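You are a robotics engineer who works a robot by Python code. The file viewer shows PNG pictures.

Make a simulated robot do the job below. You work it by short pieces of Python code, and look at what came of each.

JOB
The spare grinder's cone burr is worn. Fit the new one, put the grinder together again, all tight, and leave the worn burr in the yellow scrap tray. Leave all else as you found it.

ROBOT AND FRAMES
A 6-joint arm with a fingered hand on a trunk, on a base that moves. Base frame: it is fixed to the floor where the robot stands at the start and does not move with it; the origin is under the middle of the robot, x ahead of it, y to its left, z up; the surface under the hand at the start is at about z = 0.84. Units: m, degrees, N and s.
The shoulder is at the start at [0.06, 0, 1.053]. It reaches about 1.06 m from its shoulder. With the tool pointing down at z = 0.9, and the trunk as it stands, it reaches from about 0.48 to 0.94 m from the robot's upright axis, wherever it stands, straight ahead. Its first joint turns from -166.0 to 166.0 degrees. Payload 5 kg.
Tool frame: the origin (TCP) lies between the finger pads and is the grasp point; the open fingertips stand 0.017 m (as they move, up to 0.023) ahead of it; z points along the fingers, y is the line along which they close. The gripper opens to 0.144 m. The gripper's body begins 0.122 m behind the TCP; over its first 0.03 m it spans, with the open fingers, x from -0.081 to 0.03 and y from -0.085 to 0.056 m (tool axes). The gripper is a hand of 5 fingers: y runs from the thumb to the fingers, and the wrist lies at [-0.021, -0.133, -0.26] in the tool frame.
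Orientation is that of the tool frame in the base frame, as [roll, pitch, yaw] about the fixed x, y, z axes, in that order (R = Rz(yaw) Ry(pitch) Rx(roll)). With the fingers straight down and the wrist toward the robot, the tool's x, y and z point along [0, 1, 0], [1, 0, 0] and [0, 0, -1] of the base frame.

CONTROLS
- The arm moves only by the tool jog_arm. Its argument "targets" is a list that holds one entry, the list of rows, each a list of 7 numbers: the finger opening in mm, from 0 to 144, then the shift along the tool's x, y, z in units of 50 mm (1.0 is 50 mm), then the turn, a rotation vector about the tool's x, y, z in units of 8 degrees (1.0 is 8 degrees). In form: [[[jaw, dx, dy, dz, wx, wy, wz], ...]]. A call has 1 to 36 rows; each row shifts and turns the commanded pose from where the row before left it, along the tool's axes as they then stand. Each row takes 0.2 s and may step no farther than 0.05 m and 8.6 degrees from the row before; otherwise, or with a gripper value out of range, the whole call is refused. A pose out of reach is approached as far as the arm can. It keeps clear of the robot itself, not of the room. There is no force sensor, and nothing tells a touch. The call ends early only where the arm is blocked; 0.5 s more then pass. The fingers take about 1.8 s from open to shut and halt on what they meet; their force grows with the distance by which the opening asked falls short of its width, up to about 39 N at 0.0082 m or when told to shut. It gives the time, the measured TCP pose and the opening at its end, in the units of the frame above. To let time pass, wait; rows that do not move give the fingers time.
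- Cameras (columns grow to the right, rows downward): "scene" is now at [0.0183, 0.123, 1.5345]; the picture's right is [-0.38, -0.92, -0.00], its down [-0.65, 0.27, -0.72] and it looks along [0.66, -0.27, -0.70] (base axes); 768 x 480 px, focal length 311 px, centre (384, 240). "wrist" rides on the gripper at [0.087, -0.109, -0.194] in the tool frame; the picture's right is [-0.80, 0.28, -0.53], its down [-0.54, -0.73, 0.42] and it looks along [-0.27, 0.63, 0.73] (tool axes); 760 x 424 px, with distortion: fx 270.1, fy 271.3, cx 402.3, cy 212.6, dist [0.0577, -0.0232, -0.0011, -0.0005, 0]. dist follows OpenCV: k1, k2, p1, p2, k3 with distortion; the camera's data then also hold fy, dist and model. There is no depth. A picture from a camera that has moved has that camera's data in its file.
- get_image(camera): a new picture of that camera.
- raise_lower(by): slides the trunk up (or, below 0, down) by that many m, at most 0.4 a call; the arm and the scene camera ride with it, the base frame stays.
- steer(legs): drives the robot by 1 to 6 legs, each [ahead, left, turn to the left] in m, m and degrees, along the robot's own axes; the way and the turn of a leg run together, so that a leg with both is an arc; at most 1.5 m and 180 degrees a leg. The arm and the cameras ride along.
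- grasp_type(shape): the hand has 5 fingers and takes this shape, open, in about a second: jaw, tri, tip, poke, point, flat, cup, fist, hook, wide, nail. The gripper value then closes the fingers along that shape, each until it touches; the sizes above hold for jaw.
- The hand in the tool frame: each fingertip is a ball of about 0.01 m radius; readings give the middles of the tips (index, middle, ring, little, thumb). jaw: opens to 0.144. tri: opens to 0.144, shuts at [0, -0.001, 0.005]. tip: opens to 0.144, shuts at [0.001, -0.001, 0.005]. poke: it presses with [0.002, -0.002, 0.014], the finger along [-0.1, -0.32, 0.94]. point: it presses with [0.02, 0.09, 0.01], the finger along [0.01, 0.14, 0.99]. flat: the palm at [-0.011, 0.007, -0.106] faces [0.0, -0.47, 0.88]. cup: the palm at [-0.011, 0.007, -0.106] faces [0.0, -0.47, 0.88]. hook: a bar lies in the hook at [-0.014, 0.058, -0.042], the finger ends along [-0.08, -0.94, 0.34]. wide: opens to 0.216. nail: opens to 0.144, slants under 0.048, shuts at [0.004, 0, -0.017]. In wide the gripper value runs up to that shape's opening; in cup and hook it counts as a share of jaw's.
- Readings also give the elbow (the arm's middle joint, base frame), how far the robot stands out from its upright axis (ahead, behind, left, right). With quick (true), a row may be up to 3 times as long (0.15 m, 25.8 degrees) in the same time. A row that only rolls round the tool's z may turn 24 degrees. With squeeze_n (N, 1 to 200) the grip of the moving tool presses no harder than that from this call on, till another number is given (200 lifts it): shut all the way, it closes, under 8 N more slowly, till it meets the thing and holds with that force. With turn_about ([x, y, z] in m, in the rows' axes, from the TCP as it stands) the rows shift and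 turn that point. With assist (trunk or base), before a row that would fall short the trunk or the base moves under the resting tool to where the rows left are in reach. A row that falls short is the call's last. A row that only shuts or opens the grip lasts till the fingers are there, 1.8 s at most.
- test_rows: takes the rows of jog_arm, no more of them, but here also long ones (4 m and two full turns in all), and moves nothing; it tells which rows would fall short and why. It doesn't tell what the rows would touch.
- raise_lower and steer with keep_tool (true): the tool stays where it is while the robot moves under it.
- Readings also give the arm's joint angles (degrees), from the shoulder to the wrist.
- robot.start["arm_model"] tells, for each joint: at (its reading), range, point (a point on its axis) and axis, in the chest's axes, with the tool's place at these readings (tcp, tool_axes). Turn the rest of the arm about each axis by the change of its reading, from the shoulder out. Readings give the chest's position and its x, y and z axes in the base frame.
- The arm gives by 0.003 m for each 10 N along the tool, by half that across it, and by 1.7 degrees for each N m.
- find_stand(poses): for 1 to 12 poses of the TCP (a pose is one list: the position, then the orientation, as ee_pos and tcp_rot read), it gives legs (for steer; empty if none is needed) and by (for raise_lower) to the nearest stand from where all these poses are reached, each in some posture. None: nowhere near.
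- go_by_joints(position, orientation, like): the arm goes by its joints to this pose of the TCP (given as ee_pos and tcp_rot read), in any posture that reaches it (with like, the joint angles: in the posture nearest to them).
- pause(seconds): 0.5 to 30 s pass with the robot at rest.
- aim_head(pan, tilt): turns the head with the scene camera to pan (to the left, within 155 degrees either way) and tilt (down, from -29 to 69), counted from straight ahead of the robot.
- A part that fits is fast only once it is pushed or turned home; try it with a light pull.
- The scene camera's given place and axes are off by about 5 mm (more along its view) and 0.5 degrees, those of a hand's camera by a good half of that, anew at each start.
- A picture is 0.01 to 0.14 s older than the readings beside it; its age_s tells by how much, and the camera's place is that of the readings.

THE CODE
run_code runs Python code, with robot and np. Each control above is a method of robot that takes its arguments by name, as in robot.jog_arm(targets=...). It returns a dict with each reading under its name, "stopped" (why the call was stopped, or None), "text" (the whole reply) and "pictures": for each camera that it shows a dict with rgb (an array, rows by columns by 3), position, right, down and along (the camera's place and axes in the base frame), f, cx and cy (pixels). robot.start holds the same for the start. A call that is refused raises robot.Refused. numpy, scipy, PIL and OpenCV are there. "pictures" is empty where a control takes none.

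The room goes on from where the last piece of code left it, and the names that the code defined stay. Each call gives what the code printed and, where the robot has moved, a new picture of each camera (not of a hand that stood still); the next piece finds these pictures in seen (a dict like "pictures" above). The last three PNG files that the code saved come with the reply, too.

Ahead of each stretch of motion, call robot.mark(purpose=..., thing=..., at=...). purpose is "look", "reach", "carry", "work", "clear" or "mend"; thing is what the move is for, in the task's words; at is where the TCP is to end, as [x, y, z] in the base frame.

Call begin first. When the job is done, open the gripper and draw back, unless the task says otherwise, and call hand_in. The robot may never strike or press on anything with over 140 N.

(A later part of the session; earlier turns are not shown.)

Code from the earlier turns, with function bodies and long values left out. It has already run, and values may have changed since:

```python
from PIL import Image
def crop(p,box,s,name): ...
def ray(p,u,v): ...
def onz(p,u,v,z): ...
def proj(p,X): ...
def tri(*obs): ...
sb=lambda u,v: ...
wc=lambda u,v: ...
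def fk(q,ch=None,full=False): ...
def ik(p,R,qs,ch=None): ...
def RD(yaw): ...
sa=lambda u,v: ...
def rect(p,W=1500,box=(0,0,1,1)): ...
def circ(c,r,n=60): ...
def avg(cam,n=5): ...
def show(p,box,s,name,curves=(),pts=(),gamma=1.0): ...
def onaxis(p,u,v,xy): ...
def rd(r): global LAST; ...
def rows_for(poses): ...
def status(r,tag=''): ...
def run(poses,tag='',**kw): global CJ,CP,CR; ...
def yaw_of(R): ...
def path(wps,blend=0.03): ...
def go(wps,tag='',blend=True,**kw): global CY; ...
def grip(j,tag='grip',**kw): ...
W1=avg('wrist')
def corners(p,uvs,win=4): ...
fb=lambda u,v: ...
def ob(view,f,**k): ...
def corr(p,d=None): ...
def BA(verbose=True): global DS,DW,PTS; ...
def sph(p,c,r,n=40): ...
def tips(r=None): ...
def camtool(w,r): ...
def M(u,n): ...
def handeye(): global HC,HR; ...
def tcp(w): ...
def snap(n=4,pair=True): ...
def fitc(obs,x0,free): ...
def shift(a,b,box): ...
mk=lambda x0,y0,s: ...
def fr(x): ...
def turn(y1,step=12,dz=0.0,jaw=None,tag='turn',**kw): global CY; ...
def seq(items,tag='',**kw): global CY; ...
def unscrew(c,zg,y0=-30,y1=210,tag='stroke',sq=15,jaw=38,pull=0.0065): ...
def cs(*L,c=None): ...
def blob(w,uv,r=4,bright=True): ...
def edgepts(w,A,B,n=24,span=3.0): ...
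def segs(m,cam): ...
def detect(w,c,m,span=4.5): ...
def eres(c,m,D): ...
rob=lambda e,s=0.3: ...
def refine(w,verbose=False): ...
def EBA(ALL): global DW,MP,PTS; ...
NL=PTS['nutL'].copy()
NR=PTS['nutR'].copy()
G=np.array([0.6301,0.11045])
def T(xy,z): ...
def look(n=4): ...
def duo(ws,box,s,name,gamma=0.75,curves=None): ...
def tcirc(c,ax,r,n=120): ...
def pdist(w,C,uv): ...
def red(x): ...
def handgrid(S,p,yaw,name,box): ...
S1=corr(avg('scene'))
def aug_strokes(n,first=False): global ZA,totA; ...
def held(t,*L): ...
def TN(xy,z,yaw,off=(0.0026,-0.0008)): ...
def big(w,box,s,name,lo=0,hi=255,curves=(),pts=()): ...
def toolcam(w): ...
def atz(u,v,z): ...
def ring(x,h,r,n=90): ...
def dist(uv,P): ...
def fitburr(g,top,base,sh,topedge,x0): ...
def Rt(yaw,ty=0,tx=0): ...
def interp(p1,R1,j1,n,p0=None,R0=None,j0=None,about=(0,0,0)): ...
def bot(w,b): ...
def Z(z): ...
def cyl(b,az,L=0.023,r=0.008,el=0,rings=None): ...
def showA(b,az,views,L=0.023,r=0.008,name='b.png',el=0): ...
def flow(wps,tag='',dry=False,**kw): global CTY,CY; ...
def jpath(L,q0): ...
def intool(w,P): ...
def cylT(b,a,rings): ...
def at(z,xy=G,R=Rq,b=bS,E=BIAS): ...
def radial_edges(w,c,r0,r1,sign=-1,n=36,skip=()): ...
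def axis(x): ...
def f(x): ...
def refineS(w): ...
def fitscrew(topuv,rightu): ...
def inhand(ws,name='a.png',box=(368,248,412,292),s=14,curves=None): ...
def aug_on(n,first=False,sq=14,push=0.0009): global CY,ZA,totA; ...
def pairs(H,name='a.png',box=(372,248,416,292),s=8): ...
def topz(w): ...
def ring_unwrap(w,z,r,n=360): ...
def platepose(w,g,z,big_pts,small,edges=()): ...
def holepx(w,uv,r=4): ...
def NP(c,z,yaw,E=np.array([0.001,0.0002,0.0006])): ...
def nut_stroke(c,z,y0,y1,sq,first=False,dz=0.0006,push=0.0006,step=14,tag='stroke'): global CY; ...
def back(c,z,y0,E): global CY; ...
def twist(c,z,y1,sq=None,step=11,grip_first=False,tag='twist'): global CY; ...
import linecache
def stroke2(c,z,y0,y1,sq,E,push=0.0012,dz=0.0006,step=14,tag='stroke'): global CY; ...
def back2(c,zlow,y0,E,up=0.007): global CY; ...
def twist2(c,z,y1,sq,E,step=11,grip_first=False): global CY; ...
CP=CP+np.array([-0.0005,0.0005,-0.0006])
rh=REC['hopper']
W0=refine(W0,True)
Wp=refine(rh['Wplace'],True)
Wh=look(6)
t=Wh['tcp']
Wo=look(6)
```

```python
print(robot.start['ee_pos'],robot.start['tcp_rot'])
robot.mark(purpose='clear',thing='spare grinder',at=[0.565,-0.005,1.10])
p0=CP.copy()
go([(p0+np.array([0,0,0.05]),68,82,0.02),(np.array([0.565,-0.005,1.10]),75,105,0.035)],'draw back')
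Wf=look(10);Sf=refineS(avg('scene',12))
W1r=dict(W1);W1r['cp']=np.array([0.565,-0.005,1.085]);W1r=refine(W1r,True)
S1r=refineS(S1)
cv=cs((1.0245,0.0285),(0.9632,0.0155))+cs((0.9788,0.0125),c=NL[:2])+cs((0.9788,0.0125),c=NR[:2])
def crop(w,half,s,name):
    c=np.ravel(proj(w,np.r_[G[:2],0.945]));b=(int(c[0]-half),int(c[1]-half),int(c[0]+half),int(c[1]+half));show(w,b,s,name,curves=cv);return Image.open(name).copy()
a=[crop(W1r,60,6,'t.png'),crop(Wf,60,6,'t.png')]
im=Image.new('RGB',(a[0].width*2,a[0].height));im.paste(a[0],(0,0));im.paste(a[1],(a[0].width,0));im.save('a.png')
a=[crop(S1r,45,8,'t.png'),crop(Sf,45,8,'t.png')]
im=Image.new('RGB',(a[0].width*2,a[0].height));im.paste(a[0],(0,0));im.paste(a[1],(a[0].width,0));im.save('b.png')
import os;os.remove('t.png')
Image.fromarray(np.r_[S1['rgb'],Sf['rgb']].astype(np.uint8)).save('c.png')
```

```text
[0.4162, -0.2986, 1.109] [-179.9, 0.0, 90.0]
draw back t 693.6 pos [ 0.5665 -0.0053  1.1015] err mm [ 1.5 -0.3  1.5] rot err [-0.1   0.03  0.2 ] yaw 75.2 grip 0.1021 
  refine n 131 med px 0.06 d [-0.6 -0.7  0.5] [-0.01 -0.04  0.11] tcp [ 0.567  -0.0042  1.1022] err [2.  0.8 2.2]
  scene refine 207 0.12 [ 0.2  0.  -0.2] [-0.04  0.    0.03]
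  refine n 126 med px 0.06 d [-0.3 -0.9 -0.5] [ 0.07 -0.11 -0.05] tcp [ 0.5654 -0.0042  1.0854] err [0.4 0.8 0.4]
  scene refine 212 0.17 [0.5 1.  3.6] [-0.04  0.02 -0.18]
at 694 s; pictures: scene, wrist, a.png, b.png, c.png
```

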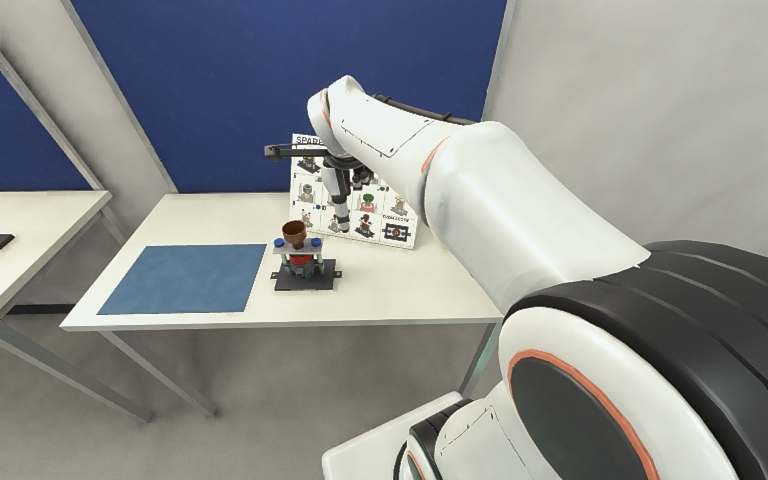

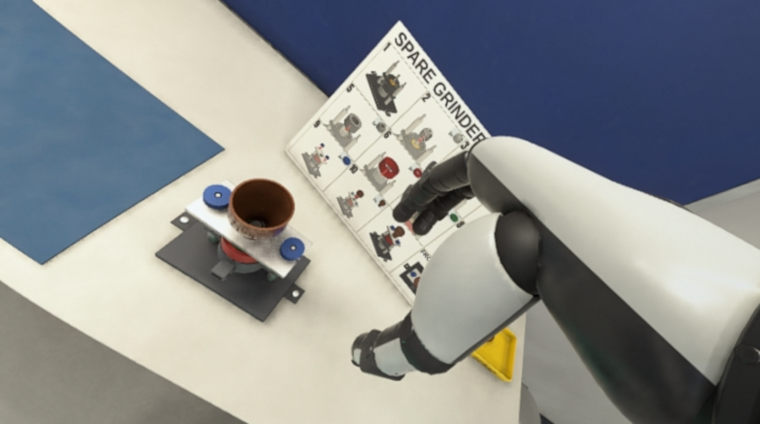

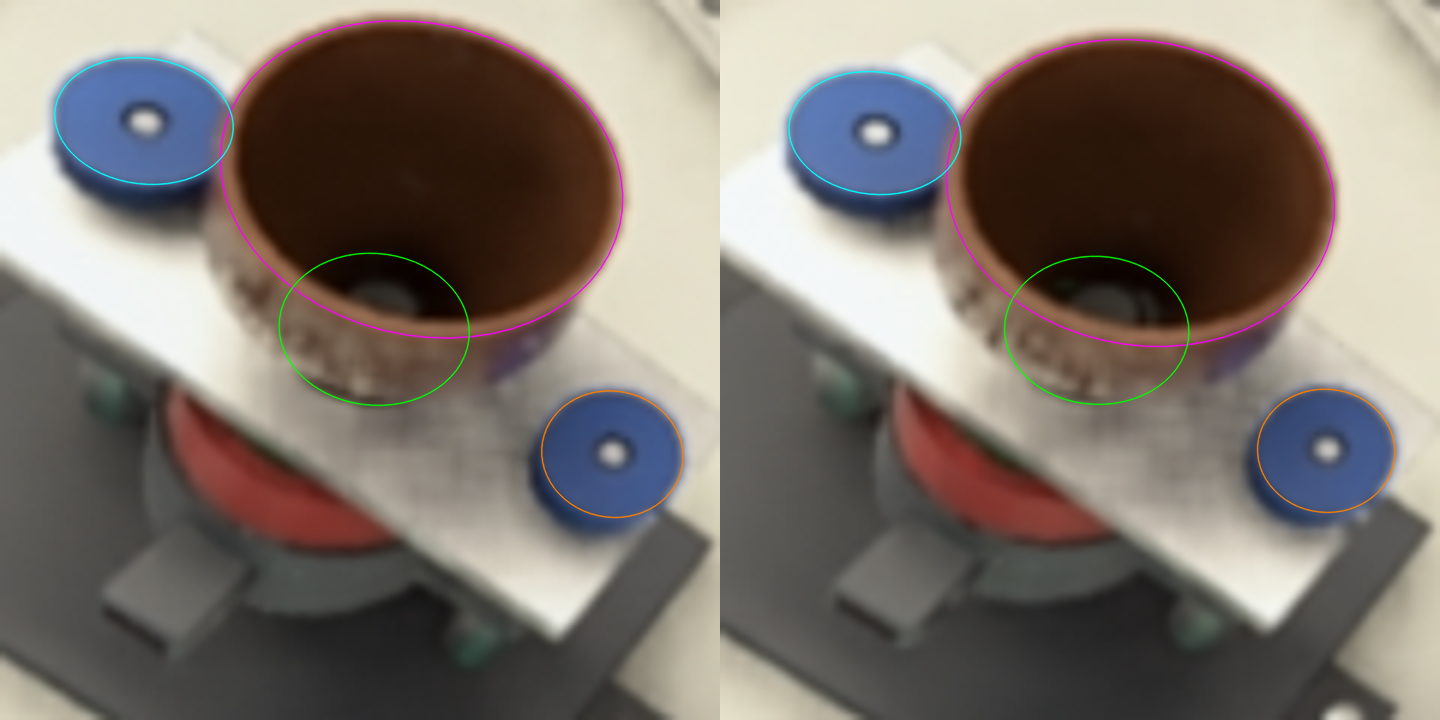

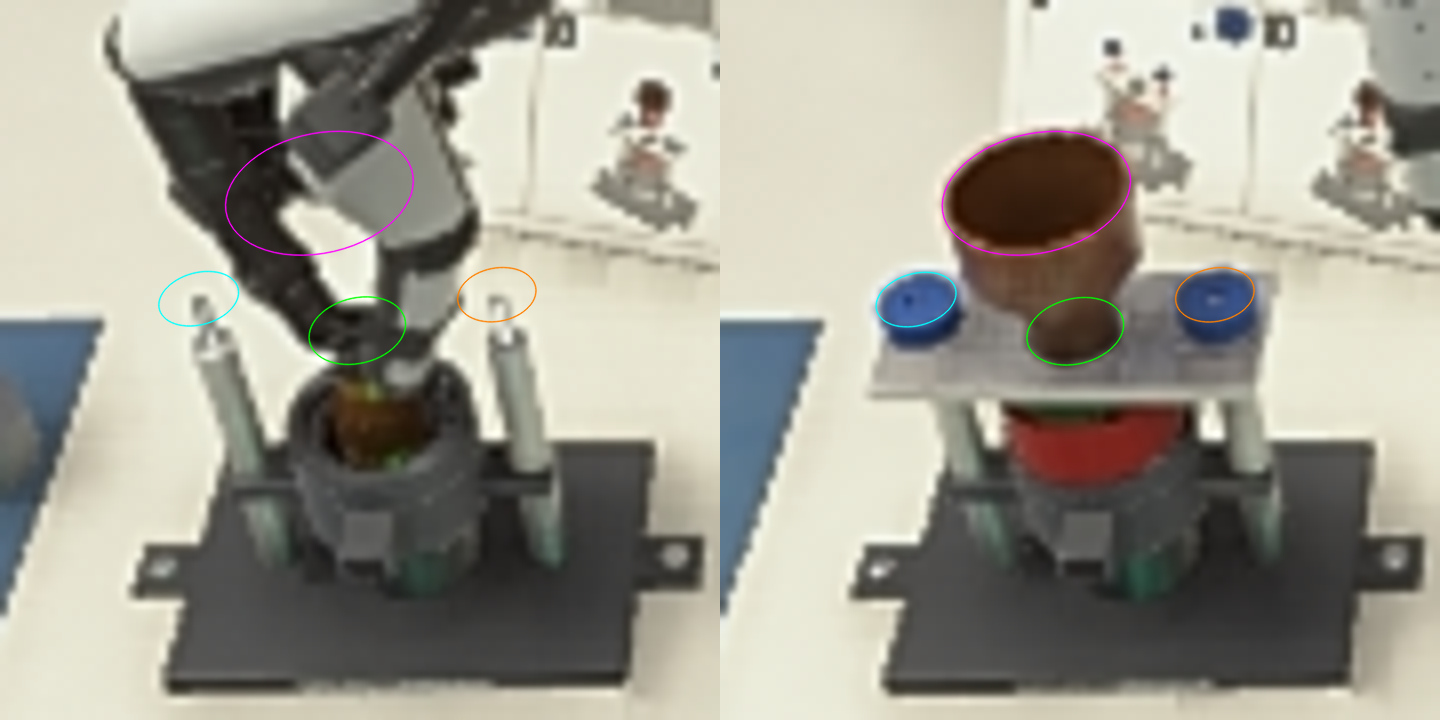

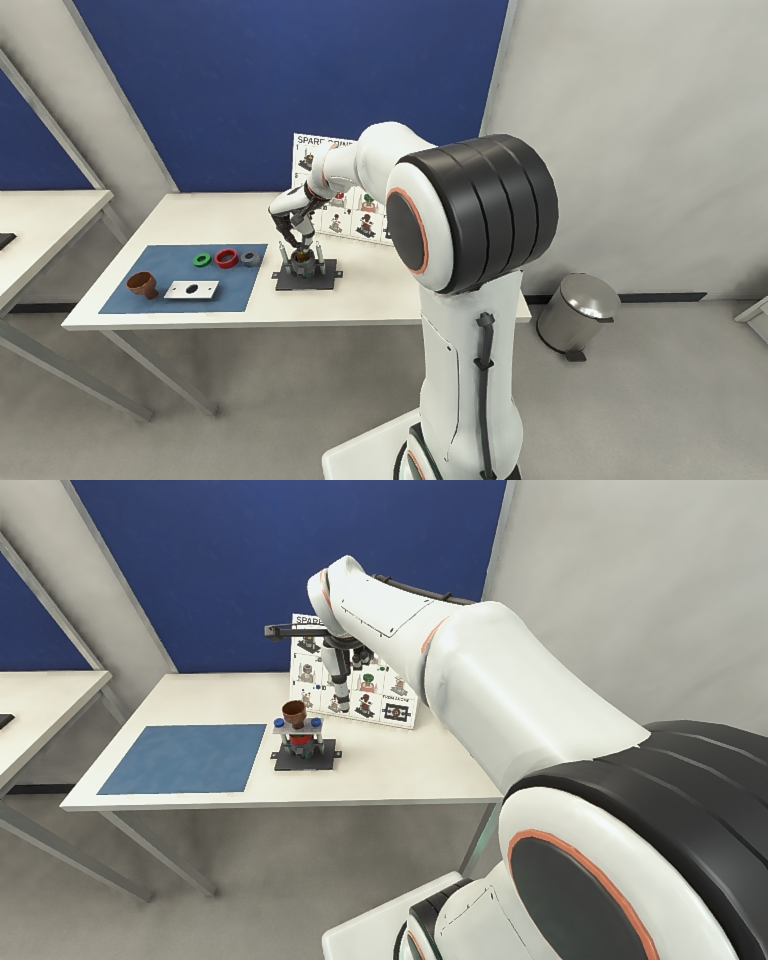

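```python
S0=robot.start['pictures']['scene']['rgb']
a=np.r_[S0[120:340,50:550],Sf['rgb'][120:340,50:550]].astype(np.uint8)
Image.fromarray(a).resize((1500,1320),Image.BICUBIC).save('a.png')
_=show(Wo,(510,290,620,400),7,'b.png')
```

```text
at 694 s; pictures: a.png, b.png
```

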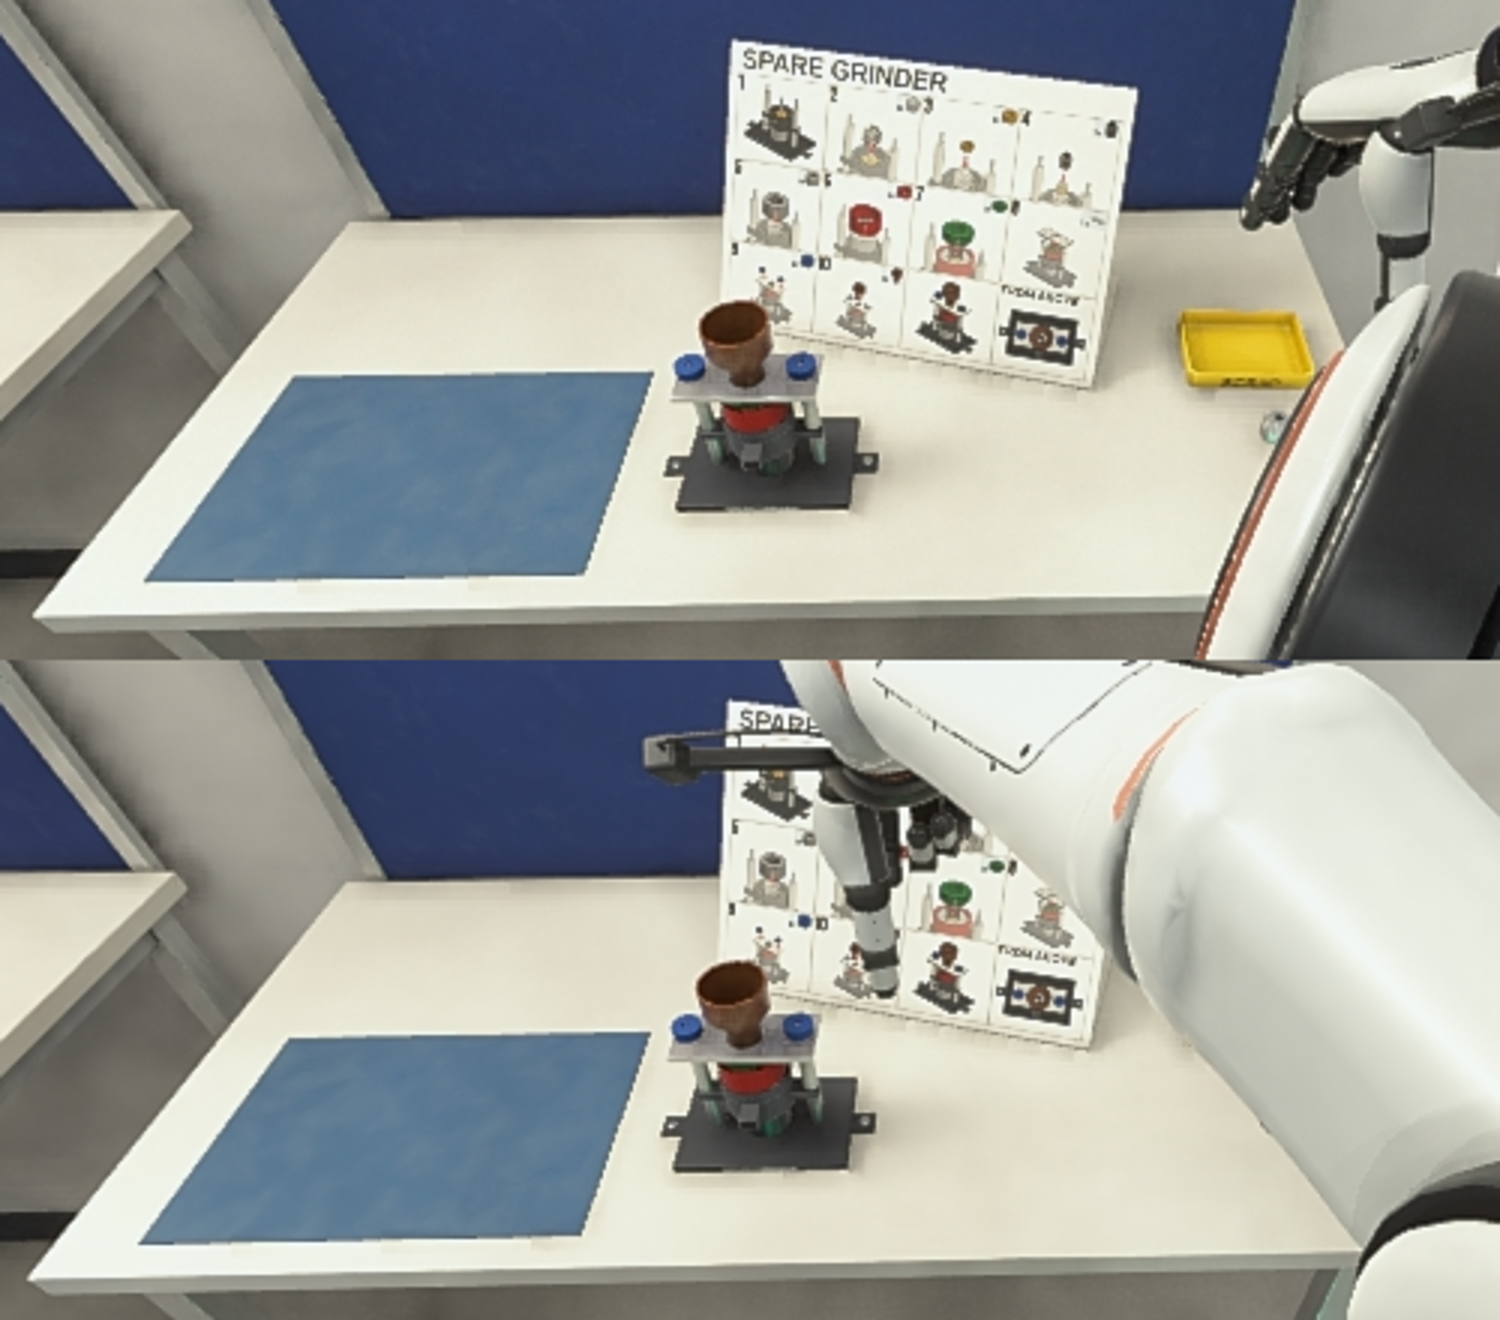

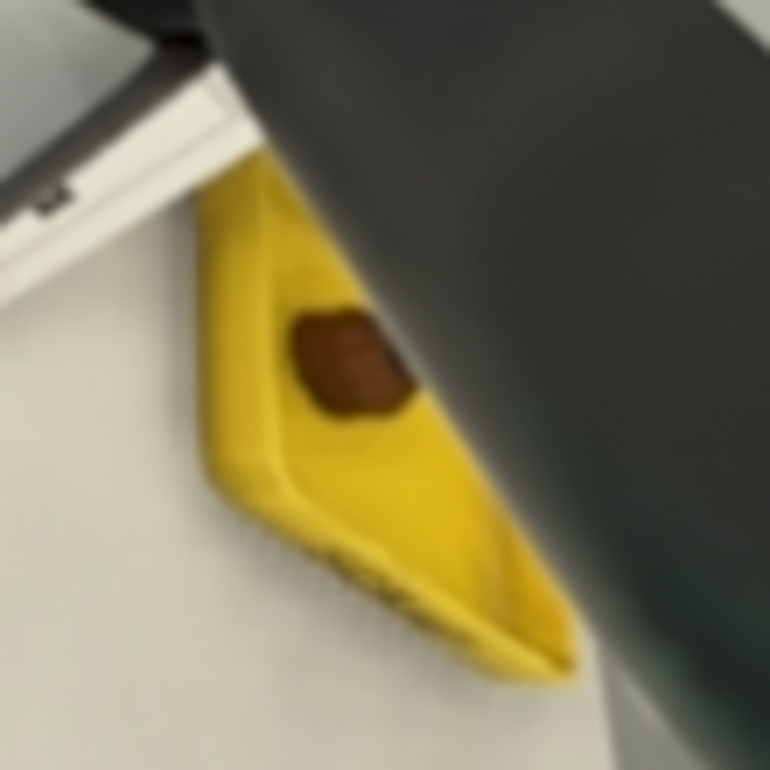

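Request:
hand_in()

```text
Handed in.
```

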